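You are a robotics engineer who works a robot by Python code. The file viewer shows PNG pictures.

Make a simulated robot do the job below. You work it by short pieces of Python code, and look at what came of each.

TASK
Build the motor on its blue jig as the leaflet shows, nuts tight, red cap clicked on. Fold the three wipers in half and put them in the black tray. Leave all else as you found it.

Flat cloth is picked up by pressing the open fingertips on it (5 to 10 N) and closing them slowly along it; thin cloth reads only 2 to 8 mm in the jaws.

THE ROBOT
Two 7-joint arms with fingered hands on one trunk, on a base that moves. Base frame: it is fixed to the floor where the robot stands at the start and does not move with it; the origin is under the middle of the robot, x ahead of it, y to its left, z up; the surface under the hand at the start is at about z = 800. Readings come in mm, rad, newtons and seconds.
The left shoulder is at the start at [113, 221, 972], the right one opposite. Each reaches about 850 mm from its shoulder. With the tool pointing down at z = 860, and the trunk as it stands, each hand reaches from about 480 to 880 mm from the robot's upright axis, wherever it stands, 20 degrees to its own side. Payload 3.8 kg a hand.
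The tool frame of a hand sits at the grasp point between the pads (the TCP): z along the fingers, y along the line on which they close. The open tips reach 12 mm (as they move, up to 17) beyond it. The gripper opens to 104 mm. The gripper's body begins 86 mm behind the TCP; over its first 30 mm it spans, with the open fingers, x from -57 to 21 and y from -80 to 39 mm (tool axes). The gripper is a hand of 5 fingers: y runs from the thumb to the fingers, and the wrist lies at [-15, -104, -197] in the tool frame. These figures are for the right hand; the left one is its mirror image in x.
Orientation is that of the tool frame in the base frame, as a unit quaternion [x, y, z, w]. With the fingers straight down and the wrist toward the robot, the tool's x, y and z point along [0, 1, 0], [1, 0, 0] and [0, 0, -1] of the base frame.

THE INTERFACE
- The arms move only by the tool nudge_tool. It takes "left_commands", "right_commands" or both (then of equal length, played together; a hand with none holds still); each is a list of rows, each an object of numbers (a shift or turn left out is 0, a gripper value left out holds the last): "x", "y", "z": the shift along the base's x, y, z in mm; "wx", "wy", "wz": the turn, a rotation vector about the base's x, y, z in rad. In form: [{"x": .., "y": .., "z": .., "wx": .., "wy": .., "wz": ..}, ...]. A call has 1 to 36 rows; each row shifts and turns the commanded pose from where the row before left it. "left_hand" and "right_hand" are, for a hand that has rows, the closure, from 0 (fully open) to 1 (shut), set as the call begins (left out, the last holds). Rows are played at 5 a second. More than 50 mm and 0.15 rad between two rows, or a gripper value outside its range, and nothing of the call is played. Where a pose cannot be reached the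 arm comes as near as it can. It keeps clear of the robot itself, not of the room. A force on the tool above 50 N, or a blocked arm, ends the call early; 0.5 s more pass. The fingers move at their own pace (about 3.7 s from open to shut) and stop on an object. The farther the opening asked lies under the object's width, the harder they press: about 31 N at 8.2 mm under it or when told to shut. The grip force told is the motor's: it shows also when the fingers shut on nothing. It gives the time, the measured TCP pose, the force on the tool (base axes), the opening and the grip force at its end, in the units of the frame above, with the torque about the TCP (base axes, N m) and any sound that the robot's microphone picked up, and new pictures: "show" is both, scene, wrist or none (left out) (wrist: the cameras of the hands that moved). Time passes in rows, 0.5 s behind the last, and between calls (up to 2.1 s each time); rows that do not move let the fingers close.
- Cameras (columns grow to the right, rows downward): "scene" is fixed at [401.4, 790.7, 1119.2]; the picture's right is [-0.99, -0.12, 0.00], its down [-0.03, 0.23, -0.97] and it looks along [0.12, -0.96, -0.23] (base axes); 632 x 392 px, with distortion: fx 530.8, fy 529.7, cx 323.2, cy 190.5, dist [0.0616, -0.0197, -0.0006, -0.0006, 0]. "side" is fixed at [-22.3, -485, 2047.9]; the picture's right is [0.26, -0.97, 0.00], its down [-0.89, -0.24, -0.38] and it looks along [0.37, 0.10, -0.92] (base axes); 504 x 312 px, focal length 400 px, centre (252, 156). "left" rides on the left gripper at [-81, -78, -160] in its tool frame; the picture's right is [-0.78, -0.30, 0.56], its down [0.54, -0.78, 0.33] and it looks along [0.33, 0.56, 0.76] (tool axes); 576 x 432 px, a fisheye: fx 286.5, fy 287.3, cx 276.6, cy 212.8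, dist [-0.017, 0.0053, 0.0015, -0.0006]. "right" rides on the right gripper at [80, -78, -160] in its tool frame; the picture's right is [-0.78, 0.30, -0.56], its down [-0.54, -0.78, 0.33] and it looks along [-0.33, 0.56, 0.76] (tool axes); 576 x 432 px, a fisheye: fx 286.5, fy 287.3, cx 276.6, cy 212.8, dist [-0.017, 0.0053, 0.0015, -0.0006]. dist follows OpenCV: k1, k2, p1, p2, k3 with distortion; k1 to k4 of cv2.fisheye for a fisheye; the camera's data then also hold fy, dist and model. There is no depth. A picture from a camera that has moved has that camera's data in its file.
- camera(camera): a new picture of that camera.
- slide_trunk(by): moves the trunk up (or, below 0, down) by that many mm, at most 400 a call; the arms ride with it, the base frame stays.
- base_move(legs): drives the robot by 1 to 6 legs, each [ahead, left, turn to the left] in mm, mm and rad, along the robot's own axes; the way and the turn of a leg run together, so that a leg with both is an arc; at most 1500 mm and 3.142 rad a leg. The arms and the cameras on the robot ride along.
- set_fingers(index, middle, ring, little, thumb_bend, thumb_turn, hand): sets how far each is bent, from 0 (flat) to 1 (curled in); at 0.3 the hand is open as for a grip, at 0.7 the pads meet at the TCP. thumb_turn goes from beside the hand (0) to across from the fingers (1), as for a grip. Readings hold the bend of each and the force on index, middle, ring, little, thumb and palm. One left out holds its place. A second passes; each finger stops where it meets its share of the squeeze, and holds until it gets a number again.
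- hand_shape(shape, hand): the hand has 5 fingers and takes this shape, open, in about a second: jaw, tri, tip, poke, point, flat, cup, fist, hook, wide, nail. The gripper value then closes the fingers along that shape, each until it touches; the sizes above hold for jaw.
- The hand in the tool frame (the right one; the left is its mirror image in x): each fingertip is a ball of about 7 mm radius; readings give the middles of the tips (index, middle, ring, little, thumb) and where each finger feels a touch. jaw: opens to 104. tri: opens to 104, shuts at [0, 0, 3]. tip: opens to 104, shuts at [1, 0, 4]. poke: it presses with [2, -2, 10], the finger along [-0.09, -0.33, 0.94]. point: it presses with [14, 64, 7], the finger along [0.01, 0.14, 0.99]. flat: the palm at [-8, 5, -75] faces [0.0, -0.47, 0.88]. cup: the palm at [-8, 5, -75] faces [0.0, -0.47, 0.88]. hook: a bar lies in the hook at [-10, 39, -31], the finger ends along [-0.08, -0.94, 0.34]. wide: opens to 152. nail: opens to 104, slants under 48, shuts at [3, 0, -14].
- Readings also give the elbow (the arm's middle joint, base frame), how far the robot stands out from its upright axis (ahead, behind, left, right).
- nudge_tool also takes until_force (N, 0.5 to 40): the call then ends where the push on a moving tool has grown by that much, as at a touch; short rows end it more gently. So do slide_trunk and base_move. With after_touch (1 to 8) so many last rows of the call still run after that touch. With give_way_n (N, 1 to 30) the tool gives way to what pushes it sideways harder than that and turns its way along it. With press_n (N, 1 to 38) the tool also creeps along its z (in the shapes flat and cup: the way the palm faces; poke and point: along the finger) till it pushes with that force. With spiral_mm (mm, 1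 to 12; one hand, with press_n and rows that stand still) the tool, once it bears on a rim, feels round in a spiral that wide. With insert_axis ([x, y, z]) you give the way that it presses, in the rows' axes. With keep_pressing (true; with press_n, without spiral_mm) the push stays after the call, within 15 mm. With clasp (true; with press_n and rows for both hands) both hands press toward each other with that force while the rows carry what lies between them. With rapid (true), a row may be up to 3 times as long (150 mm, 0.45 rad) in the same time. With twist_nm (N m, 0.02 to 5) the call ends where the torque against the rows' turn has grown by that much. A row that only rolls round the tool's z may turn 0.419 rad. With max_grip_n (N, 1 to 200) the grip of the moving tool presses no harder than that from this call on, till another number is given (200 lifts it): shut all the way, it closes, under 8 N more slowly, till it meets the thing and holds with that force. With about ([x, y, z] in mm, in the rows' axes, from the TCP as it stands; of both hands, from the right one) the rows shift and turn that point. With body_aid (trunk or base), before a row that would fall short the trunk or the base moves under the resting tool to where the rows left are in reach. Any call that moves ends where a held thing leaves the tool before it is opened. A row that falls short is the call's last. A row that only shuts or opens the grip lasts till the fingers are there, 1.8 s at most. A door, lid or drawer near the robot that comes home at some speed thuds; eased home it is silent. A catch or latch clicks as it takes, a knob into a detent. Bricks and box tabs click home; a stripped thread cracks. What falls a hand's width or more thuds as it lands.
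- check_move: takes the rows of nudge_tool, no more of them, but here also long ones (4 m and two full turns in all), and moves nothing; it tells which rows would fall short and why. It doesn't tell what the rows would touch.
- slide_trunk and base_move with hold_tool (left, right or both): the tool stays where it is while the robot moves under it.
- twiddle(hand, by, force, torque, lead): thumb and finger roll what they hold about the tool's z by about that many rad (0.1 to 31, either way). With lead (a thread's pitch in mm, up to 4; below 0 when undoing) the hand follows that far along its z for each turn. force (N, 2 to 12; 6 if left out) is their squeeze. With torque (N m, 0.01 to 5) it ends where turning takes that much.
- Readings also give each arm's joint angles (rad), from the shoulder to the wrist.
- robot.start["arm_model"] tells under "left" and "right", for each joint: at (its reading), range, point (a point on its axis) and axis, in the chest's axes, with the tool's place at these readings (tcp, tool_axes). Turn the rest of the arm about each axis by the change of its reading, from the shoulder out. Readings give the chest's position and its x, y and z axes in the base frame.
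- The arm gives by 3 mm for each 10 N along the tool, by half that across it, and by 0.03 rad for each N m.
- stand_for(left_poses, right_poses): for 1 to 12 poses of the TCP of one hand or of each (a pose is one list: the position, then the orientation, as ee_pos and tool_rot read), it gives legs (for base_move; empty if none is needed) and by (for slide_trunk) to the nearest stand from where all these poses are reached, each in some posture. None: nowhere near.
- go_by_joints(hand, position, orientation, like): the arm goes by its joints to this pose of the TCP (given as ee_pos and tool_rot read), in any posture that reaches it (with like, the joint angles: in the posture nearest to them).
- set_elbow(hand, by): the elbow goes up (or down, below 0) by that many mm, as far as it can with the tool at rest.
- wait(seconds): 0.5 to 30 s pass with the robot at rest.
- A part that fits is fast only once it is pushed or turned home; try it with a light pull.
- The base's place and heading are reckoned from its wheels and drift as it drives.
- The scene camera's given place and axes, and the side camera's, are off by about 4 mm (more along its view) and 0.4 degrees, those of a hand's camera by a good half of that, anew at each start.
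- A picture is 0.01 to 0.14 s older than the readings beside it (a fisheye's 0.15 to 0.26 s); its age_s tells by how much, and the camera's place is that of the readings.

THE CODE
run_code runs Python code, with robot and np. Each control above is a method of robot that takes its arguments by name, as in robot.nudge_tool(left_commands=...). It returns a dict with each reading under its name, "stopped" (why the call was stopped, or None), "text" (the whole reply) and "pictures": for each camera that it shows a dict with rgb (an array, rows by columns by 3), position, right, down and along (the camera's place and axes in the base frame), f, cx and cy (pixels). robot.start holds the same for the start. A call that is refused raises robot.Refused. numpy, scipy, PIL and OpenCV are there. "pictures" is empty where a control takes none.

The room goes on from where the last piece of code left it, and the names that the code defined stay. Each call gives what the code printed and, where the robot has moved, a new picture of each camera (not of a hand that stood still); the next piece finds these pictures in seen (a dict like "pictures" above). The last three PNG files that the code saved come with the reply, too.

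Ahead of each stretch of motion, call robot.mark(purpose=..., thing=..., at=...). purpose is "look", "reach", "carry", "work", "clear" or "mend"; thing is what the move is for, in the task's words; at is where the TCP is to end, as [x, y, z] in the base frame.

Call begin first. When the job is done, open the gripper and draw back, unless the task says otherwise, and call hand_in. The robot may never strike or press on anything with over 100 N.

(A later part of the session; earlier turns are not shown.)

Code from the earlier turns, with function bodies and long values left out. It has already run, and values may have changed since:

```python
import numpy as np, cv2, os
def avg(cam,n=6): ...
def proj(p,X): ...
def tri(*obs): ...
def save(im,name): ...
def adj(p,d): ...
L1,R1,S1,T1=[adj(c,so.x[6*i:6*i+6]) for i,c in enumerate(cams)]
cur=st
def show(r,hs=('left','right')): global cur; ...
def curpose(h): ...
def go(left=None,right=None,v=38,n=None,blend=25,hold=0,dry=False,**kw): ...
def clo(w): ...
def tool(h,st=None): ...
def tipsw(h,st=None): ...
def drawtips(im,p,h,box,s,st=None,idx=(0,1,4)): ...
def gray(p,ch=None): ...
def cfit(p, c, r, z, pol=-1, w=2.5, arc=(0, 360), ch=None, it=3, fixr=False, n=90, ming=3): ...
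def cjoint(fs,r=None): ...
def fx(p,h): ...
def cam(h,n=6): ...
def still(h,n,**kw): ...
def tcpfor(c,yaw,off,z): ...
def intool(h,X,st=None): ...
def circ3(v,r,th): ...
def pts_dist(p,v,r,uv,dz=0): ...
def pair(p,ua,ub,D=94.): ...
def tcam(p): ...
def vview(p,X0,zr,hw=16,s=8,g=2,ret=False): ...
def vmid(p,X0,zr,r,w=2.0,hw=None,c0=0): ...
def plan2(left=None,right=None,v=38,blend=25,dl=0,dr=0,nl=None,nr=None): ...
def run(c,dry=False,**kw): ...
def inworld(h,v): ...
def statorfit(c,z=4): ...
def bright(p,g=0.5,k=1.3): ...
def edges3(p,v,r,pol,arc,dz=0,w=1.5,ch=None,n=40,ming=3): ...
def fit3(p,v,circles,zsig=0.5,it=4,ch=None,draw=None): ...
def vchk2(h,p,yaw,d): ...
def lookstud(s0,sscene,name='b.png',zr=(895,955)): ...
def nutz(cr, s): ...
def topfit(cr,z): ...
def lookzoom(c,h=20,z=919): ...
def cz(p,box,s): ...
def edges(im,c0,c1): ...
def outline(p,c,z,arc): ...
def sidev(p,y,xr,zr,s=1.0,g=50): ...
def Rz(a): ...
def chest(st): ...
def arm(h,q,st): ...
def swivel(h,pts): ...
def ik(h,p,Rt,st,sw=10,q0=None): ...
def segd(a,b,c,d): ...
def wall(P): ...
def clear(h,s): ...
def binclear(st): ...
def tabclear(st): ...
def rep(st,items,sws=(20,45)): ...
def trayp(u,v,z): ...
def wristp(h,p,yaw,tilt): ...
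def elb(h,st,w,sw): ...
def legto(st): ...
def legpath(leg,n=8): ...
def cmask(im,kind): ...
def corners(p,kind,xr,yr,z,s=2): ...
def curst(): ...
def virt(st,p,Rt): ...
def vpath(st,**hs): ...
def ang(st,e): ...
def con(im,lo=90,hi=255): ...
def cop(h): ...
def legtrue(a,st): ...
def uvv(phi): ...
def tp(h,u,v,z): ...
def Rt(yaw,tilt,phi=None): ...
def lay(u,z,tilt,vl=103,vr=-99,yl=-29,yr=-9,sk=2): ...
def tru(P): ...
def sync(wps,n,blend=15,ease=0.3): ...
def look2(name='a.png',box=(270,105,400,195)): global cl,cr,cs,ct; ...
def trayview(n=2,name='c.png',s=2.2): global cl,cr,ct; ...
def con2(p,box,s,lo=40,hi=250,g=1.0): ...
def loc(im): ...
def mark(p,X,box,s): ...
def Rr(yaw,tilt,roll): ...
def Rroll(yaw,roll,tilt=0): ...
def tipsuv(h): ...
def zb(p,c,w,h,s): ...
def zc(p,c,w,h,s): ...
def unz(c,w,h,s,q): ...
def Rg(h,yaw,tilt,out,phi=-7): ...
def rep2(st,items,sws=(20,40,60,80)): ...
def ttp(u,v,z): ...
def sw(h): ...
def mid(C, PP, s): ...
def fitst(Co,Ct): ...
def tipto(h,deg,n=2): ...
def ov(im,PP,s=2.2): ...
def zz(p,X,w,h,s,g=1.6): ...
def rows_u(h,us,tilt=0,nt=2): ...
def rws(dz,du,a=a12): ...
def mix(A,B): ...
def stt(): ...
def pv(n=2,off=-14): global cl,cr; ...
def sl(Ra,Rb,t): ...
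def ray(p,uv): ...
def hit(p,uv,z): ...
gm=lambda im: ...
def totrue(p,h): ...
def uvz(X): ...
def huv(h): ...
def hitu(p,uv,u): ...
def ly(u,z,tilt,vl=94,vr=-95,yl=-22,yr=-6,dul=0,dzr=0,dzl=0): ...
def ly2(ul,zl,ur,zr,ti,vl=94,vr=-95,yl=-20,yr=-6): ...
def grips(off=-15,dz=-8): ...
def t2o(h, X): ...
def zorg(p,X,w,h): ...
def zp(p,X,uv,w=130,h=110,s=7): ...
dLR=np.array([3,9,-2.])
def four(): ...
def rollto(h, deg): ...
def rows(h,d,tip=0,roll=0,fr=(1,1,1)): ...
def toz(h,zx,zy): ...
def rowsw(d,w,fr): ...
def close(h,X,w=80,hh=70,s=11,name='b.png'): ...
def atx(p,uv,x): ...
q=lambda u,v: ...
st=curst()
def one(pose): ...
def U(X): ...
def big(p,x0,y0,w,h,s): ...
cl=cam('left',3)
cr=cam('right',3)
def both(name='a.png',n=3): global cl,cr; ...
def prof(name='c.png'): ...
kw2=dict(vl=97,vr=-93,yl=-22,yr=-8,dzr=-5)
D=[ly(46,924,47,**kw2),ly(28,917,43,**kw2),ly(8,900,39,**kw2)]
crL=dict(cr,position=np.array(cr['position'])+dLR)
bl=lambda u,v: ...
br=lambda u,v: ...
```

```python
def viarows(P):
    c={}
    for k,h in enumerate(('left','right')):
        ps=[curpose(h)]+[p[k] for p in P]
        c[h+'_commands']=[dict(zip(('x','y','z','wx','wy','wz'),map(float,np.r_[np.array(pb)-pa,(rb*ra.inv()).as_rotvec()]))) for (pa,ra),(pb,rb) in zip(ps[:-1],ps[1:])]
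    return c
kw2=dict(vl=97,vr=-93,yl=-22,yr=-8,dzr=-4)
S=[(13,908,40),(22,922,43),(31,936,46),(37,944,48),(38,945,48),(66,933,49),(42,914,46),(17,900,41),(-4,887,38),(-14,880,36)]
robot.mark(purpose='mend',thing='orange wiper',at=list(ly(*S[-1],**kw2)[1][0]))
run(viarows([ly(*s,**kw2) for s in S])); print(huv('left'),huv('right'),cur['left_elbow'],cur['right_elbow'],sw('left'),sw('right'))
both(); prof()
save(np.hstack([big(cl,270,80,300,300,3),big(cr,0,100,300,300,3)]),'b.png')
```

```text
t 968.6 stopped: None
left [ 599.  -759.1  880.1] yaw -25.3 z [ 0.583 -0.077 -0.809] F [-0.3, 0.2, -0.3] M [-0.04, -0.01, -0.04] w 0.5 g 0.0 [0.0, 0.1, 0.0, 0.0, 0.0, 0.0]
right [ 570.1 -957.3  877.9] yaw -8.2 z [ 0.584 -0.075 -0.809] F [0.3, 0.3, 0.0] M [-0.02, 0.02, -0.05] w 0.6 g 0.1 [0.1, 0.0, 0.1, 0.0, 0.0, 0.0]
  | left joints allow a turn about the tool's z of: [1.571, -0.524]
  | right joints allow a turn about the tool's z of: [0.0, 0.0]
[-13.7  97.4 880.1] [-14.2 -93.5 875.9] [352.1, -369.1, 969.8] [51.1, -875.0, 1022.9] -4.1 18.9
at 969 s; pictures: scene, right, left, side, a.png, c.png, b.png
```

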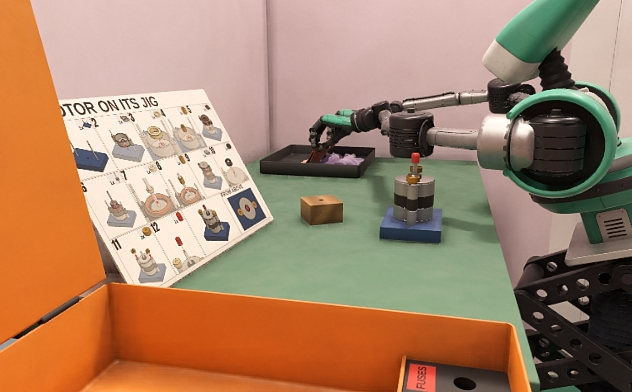

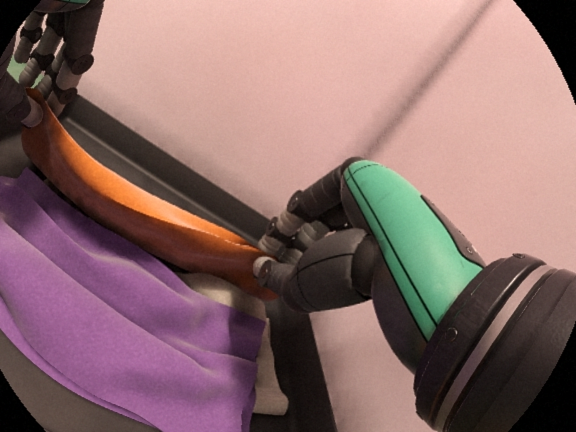

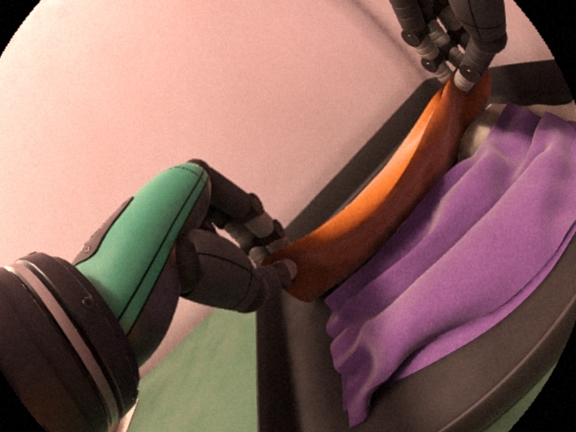

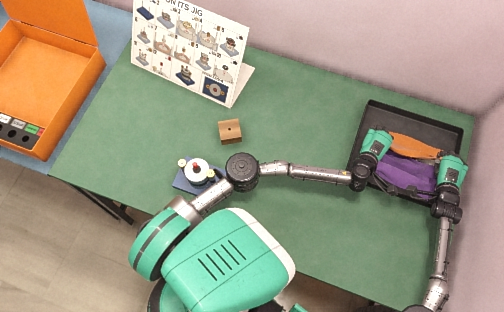

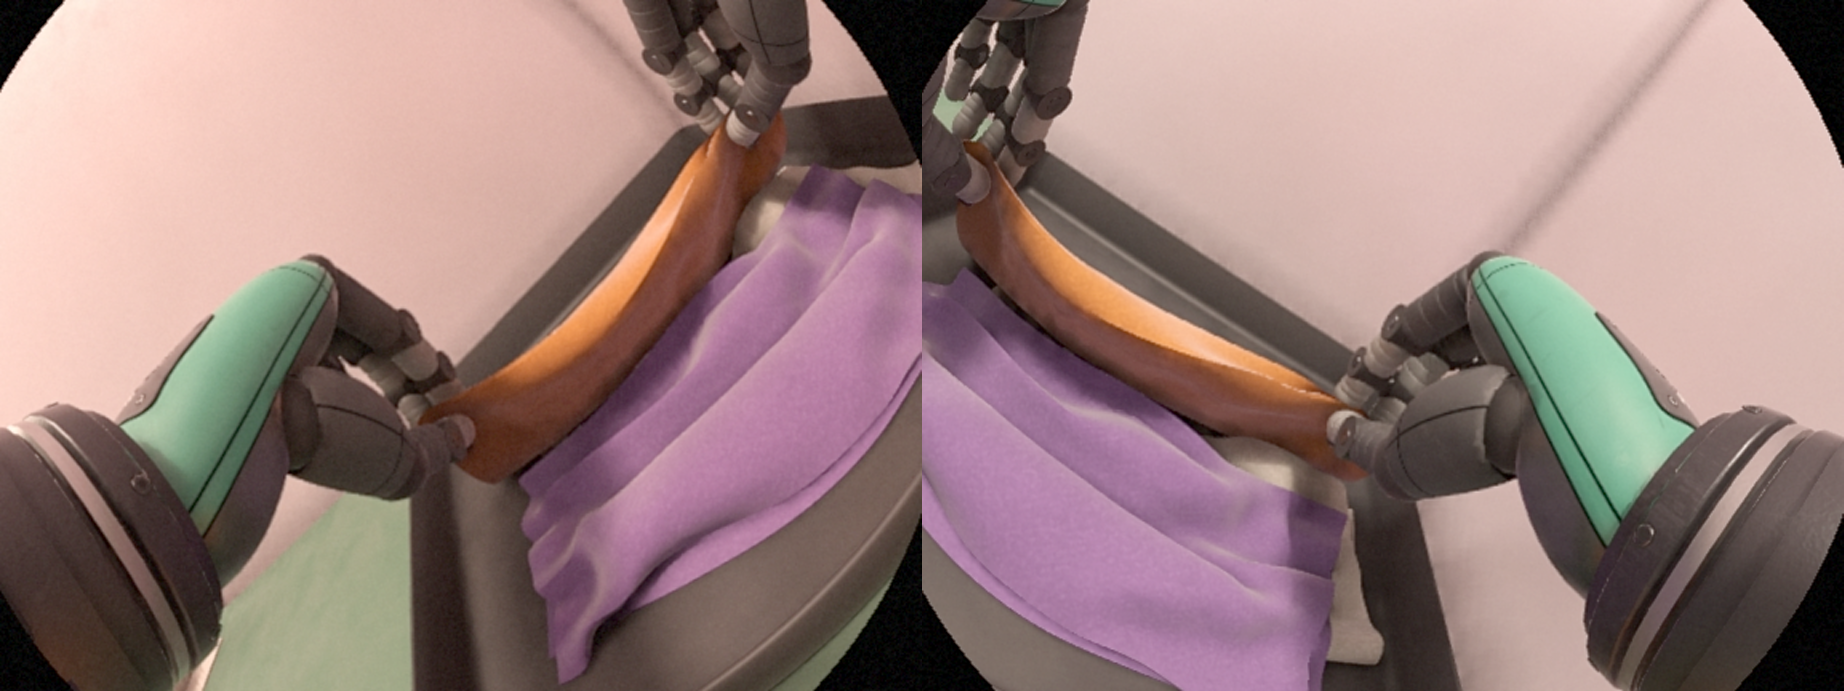

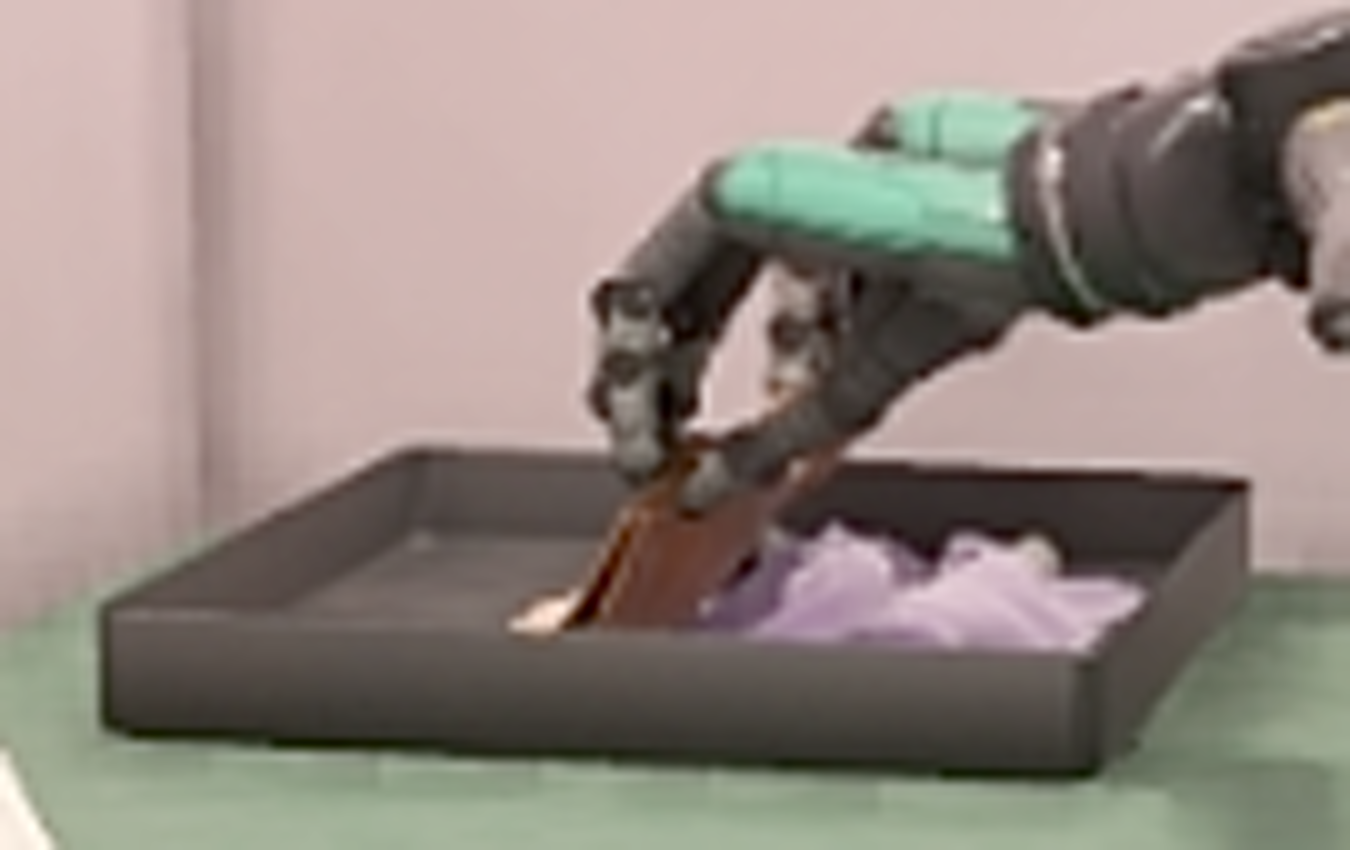

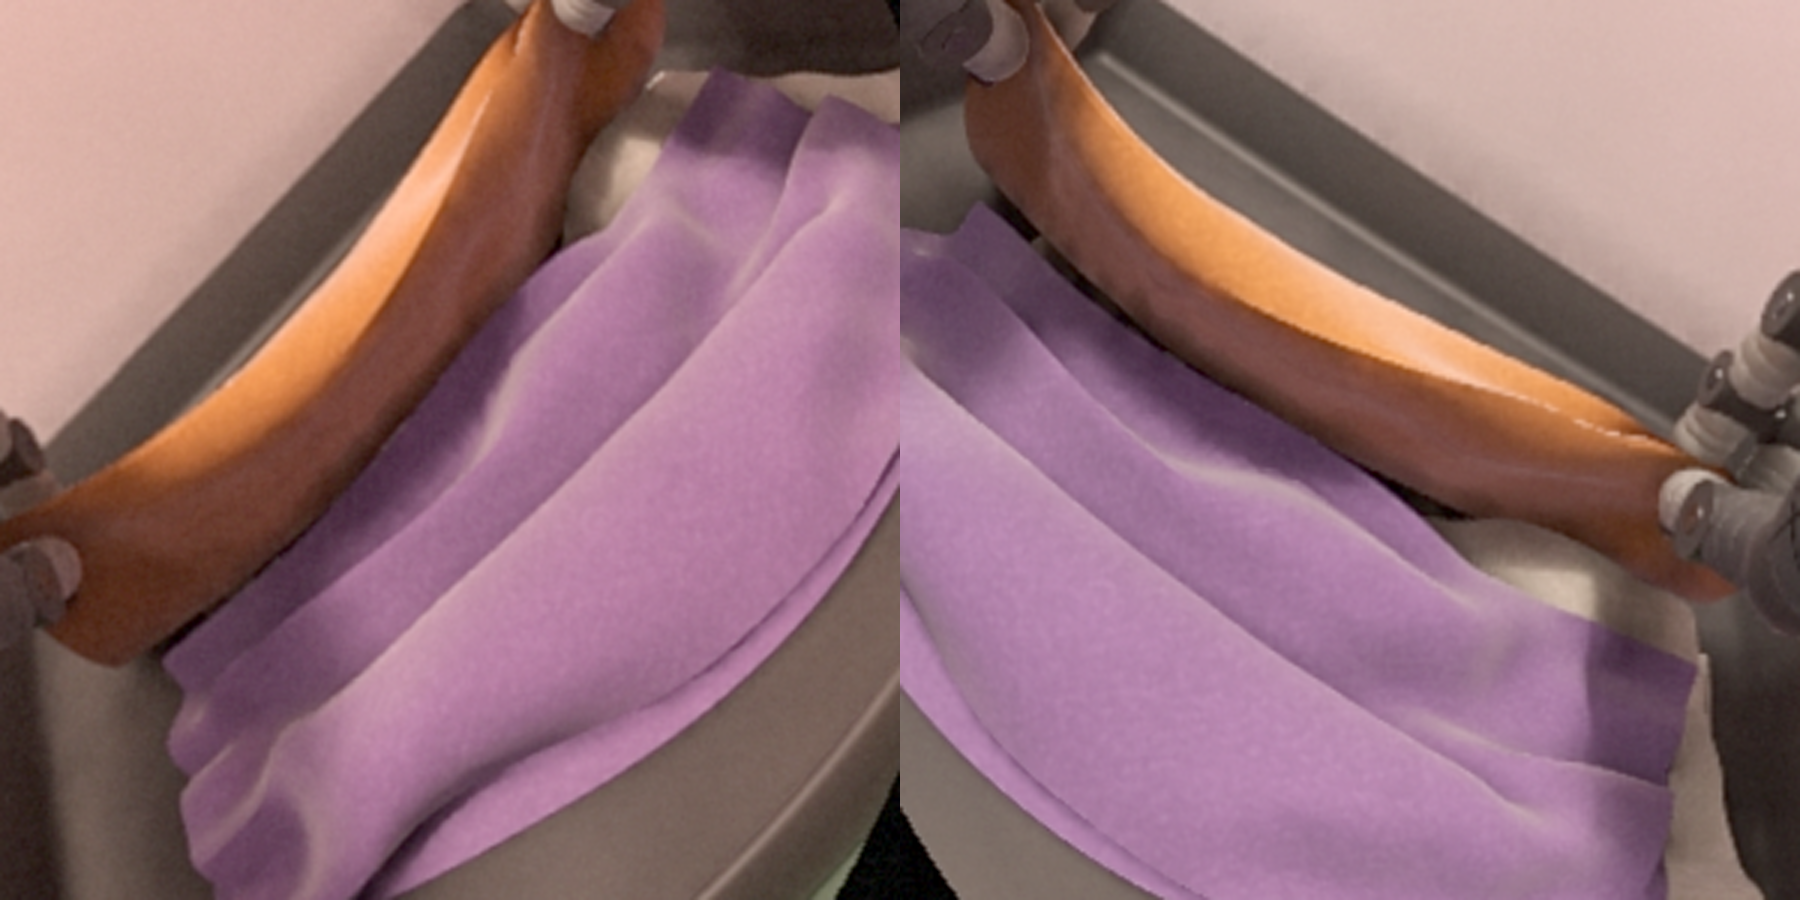

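```python
trayview(2)
def sideview(name='d.png',s=4,z=807,n=8):
    p_=dict(T1,rgb=avg('side',n)['rgb']); a,b=uvv(-6); c_=np.array([610,-839.])
    us=160-(np.arange(int(320*s))+.5)/s; vs=180-(np.arange(int(360*s))+.5)/s; Vv,Uu=np.meshgrid(vs,us)
    uv=proj(p_,np.c_[c_+Uu.ravel()[:,None]*a+Vv.ravel()[:,None]*b,np.full(Uu.size,z)]).astype(np.float32)
    im=cv2.remap(p_['rgb'],uv[:,0].reshape(Uu.shape),uv[:,1].reshape(Uu.shape),cv2.INTER_CUBIC); ov=im.copy()
    for u in range(-150,151,50): cv2.line(ov,(0,int((160-u)*s)),(im.shape[1],int((160-u)*s)),(0,255,255),1)
    for v in range(-150,151,50): cv2.line(ov,(int((180-v)*s),0),(int((180-v)*s),im.shape[0]),(0,255,255),1)
    im=cv2.addWeighted(im,.75,ov,.25,0)
    for u in range(-150,151,50): cv2.putText(im,str(u),(2,int((160-u)*s)-2),0,.5,(255,255,0),1)
    for v in range(-150,151,50): cv2.putText(im,str(v),(int((180-v)*s)+2,14),0,.5,(255,255,0),1)
    save(im,name)
sideview(s=3); stt()
for k,h in enumerate(('left','right')):
    for sw_ in (sw(h)-15,sw(h),sw(h)+10):
        P=ly(-45,856,30,**kw2); s=ik(h,P[k][0],P[k][1],st,sw_); print(h,int(s['sw']),s['pts'][3].round(),clear(h,s))
```

```text
left [0.7, 0.71, 0.72, 0.72, 0.69, 1.0] [[-6.2, 8.4, 4.2], [10.4, 5.9, 2.6], [-2.6, -6.9, 1.7]] (array([0., 0.]), array([-0.5,  0.1,  0.2])) [[605.7, -768.2, 880.6], [608.3, -751.7, 882.9], [594.0, -759.2, 874.4]]
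right [0.68, 0.71, 0.72, 0.72, 0.71, 1.0] [[6.2, 10.3, 4.2], [-11.1, 4.8, 2.1], [3.2, -5.2, 2.9]] (array([ 27.4, 160.1]), array([ 0.5,  0.2, -0.2])) [[581.6, -952.7, 880.6], [573.6, -969.0, 878.9], [568.1, -953.7, 872.5]]
left -19 [ 352. -368.  930.] {'up-mot': 73, 'elb-mot': 64, 'fore-mot': 109}
left -4 [ 358. -364.  965.] {'up-mot': 70, 'elb-mot': 61, 'fore-mot': 106}
left 5 [ 358. -364.  988.] {'up-mot': 73, 'elb-mot': 65, 'fore-mot': 110}
right 3 [  25. -890.  983.] {'elbow-wall': 29, 'wrist-wall': 29, 'hand-wall': 37}
right 18 [  30. -883. 1025.] {'elbow-wall': 37, 'wrist-wall': 29, 'hand-wall': 37}
right 28 [  38. -874. 1051.] {'elbow-wall': 46, 'wrist-wall': 29, 'hand-wall': 37}
at 969 s; pictures: c.png, d.png
```

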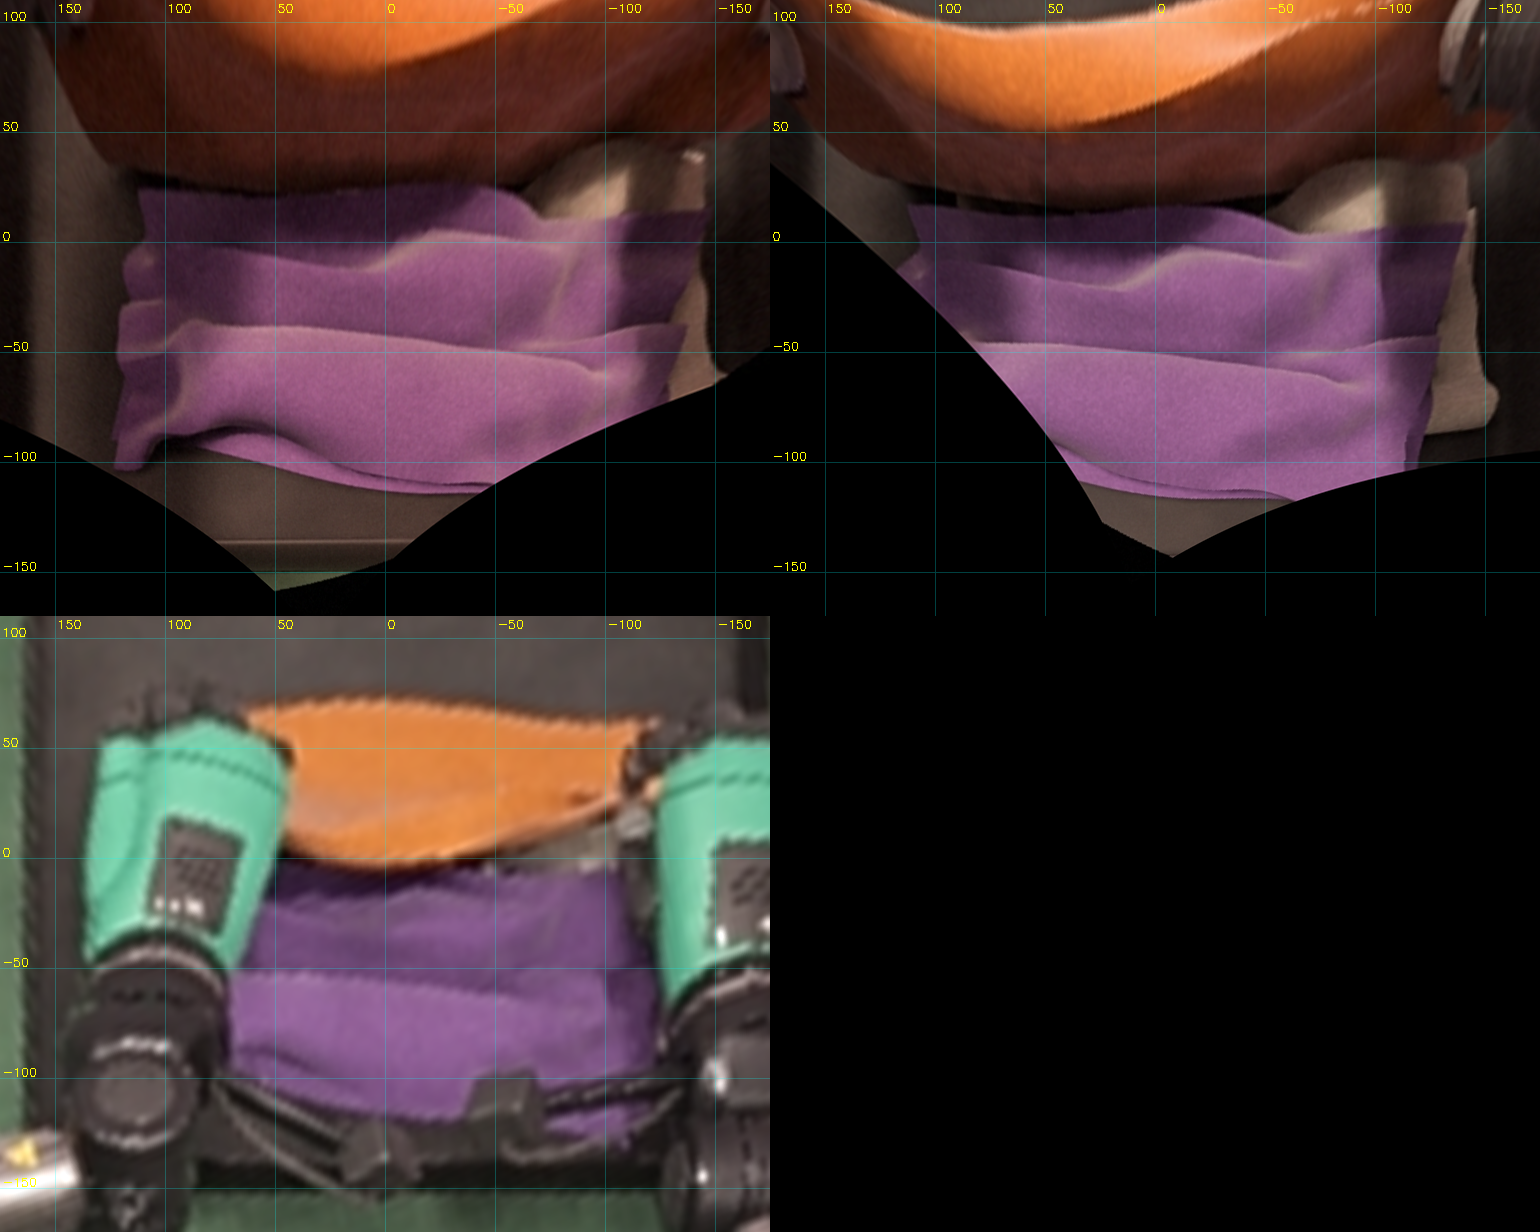

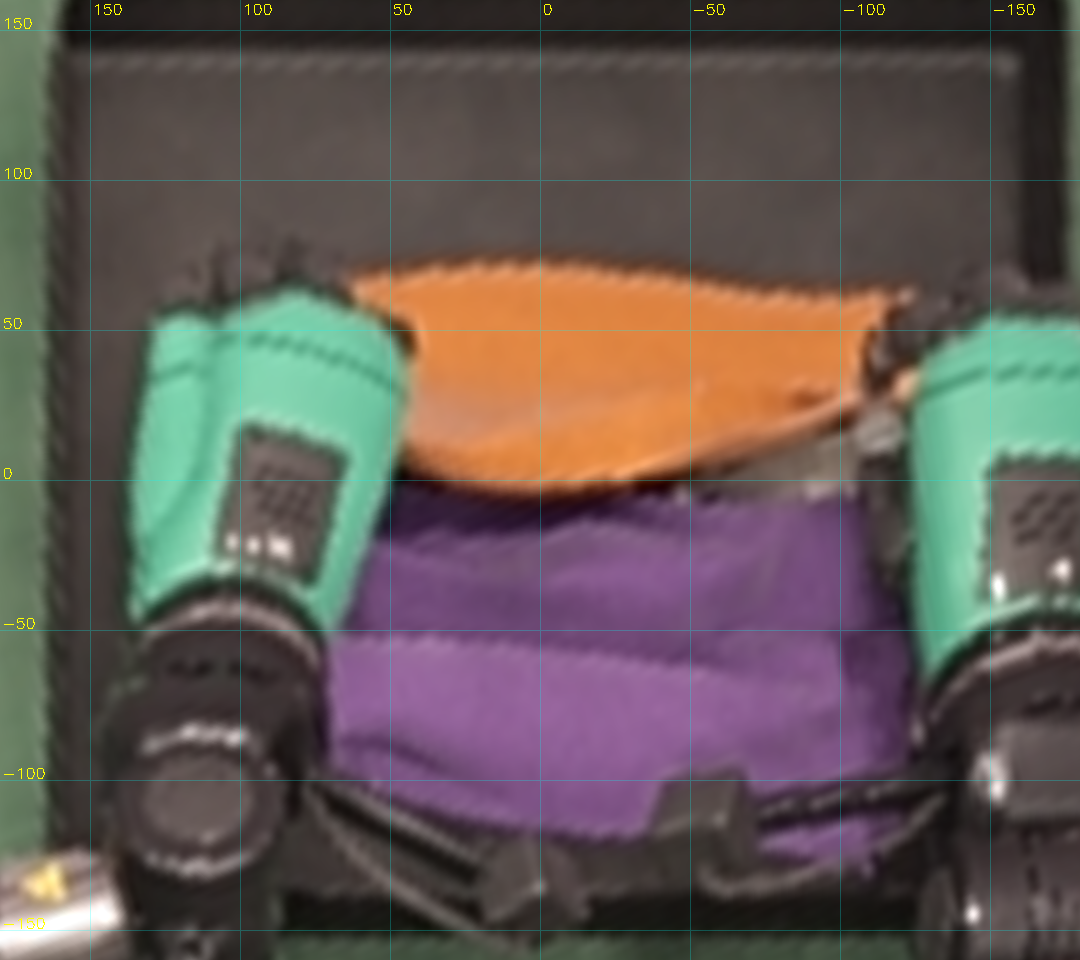

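```python
F=ly2(-39,854,-35,856,31,vl=97.5,vr=-93.5,yl=-22,yr=-8)
robot.mark(purpose='carry',thing='orange wiper',at=list(F[1][0]))
run(sync([ly2(-28,868,-26,867,33.5,vl=97.5,vr=-93.5,yl=-22,yr=-8),F],5,blend=6,ease=.3)); print(huv('left'),huv('right'),cur['left_elbow'],cur['right_elbow']); stt()
both(); prof(); sideview(s=3)
```

```text
t 970.3 stopped: None
left [ 574.  -756.2  853.5] yaw -24.4 z [ 0.508 -0.067 -0.859] F [0.1, 0.0, -0.5] M [-0.03, -0.03, -0.04] w 0.5 g 0.1 [0.0, 0.0, 0.0, 0.0, 0.0, 0.0]
right [ 549.6 -953.7  857.8] yaw -8.0 z [ 0.511 -0.071 -0.856] F [0.0, 0.4, -0.1] M [-0.03, -0.02, -0.05] w 0.6 g 0.1 [0.0, 0.0, 0.0, 0.0, 0.0, 0.0]
  | left joints allow a turn about the tool's z of: [1.571, -0.524]
  | right joints allow a turn about the tool's z of: [0.0, 0.0]
[-38.9  97.  853.5] [-35.  -92.6 855.8] [355.1, -364.0, 959.0] [39.9, -876.8, 1032.0]
left [0.7, 0.71, 0.72, 0.72, 0.69, 1.0] [[-6.2, 8.4, 4.2], [10.4, 5.9, 2.6], [-2.6, -6.9, 1.7]] (array([nan, nan]), array([-0.1, -0.1,  0. ])) [[580.7, -765.3, 853.3], [583.5, -748.8, 855.5], [568.5, -756.3, 848.3]]
right [0.68, 0.71, 0.72, 0.72, 0.71, 1.0] [[6.2, 10.3, 4.2], [-11.1, 4.8, 2.1], [3.2, -5.2, 2.9]] (array([33., -4.]), array([ 0.2,  0.2, -0.3])) [[561.3, -949.1, 859.5], [553.2, -965.4, 858.5], [547.1, -950.1, 852.6]]
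at 970 s; pictures: scene, right, left, side, a.png, c.png, d.png
```

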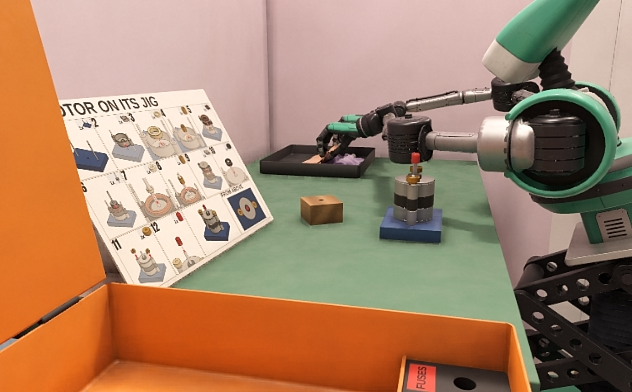

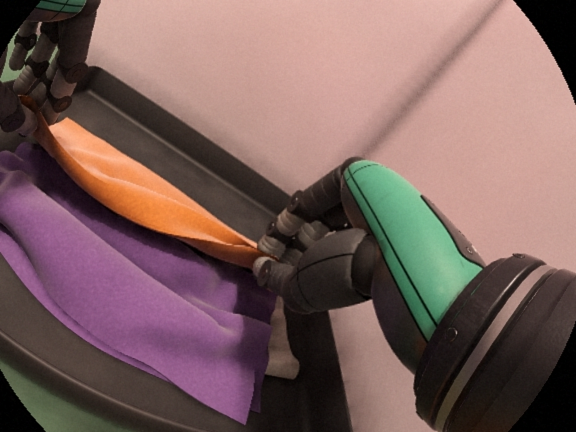

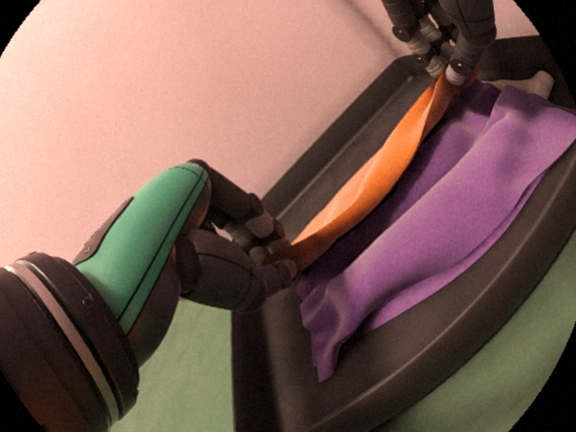

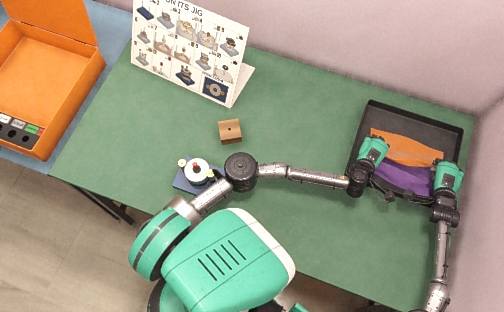

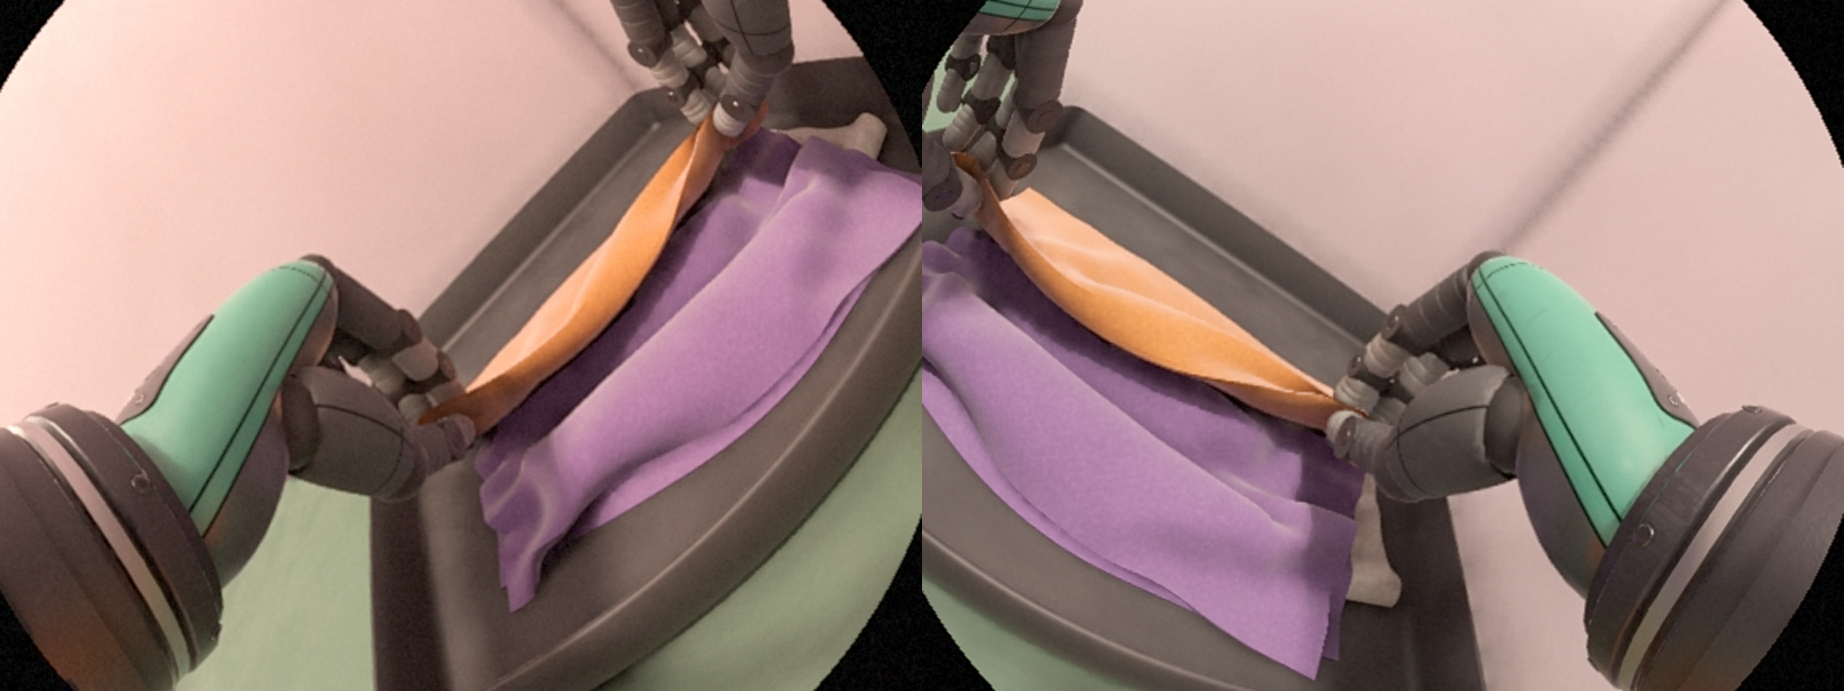

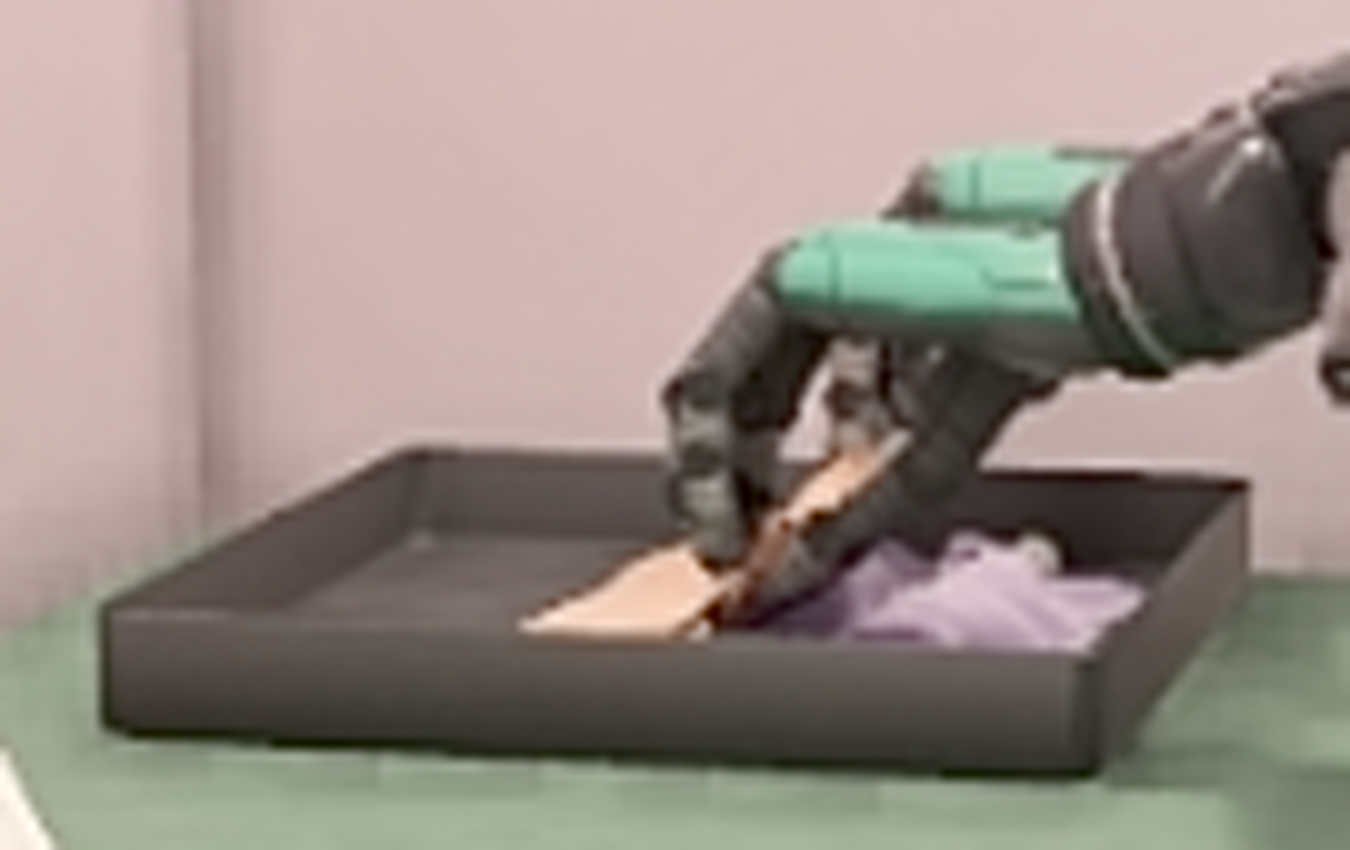

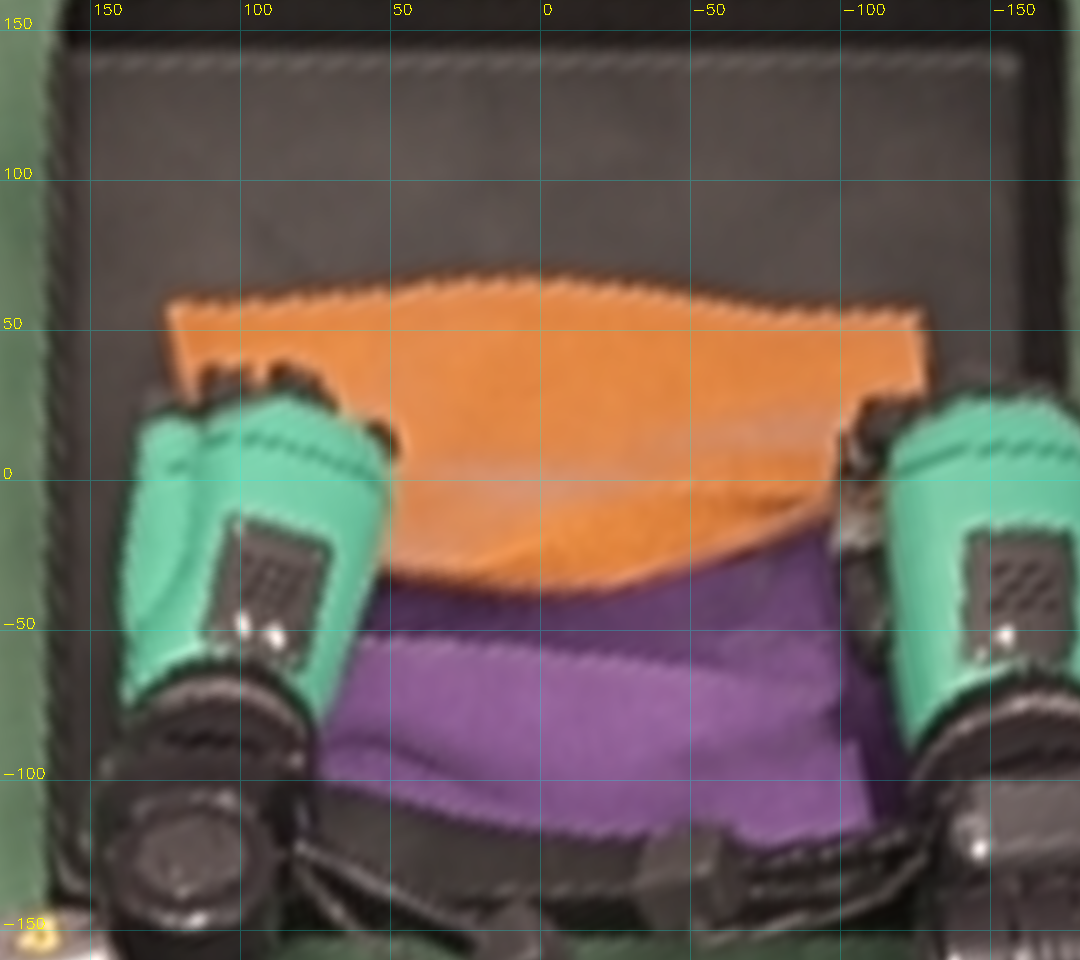

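```python
Rw=[ly2(-58,868,-54,870,30,vl=97.5,vr=-93.5,yl=-22,yr=-8),ly2(-66,945,-66,945,22,vl=98,vr=-94,yl=-22,yr=-8)]
for P in Rw:
    for k,h in enumerate(('left','right')):
        s=ik(h,P[k][0],P[k][1],st,sw(h)); print(h,int(s['err']),s['pts'][3].round(),clear(h,s))
robot.mark(purpose='clear',thing='orange wiper',at=list(Rw[1][1][0]))
show(robot.set_fingers(index=.5,middle=.5,ring=.5,little=.5,thumb_bend=.66,hand='right'),['right'])
show(robot.set_fingers(index=.5,middle=.5,ring=.5,little=.5,thumb_bend=.65,hand='left'),['left'])
run(sync(Rw,9,blend=10,ease=.35)); print(huv('left'),huv('right'),cur['left_elbow'],cur['right_elbow'])
both(); prof(); sideview(s=3)
```

```text
left 0 [ 360. -361.  963.] {'up-mot': 67, 'elb-mot': 59, 'fore-mot': 104}
right 0 [  21. -882. 1042.] {'elbow-wall': 37, 'wrist-wall': 28, 'hand-wall': 37}
left 0 [ 349. -373. 1013.] {'up-mot': 86, 'elb-mot': 81, 'fore-mot': 126}
right 0 [  27. -867. 1081.] {'elbow-wall': 53, 'wrist-wall': 28, 'hand-wall': 37}
t 971.6 stopped: None
right [ 549.5 -953.7  857.9] yaw -7.9 z [ 0.511 -0.071 -0.857] F [0.1, 0.3, 0.1] M [-0.03, 0.01, -0.05] w 18.0 g 0.0 [0.0, 0.0, 0.0, 0.0, 0.1, 0.0]
  | left_mean force: [0.29, -0.05, -0.53]
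  | right_mean force: [0.1, 0.33, 0.18]
t 972.9 stopped: None
left [ 574.1 -756.   853.6] yaw -24.4 z [ 0.508 -0.067 -0.859] F [0.4, -0.1, -0.6] M [-0.03, -0.01, -0.04] w 19.8 g 0.1 [0.0, 0.0, 0.1, 0.1, 0.0, 0.0]
  | left_mean force: [0.27, -0.07, -0.49]
  | right_mean force: [0.09, 0.34, 0.19]
t 975.3 stopped: None
left [ 547.2 -751.5  945.2] yaw -22.9 z [ 0.374 -0.048 -0.926] F [0.0, 0.1, -0.2] M [-0.03, -0.01, -0.04] w 32.9 g 0.0 [0.0, 0.1, 0.0, 0.1, 0.0, 0.0]
right [ 518.5 -951.3  947.6] yaw -7.9 z [ 0.376 -0.049 -0.925] F [0.0, 0.1, 0.0] M [-0.01, -0.02, -0.03] w 31.1 g 0.0 [0.0, 0.1, 0.0, 0.1, 0.0, 0.1]
  | left joints allow a turn about the tool's z of: [1.396, -0.524]
  | right joints allow a turn about the tool's z of: [1.92, -0.873]
[-66.1  98.1 945.2] [-66.1 -94.4 945.6] [346.1, -368.1, 1034.9] [25.1, -873.9, 1065.1]
at 975 s; pictures: scene, right, left, side, a.png, c.png, d.png
```

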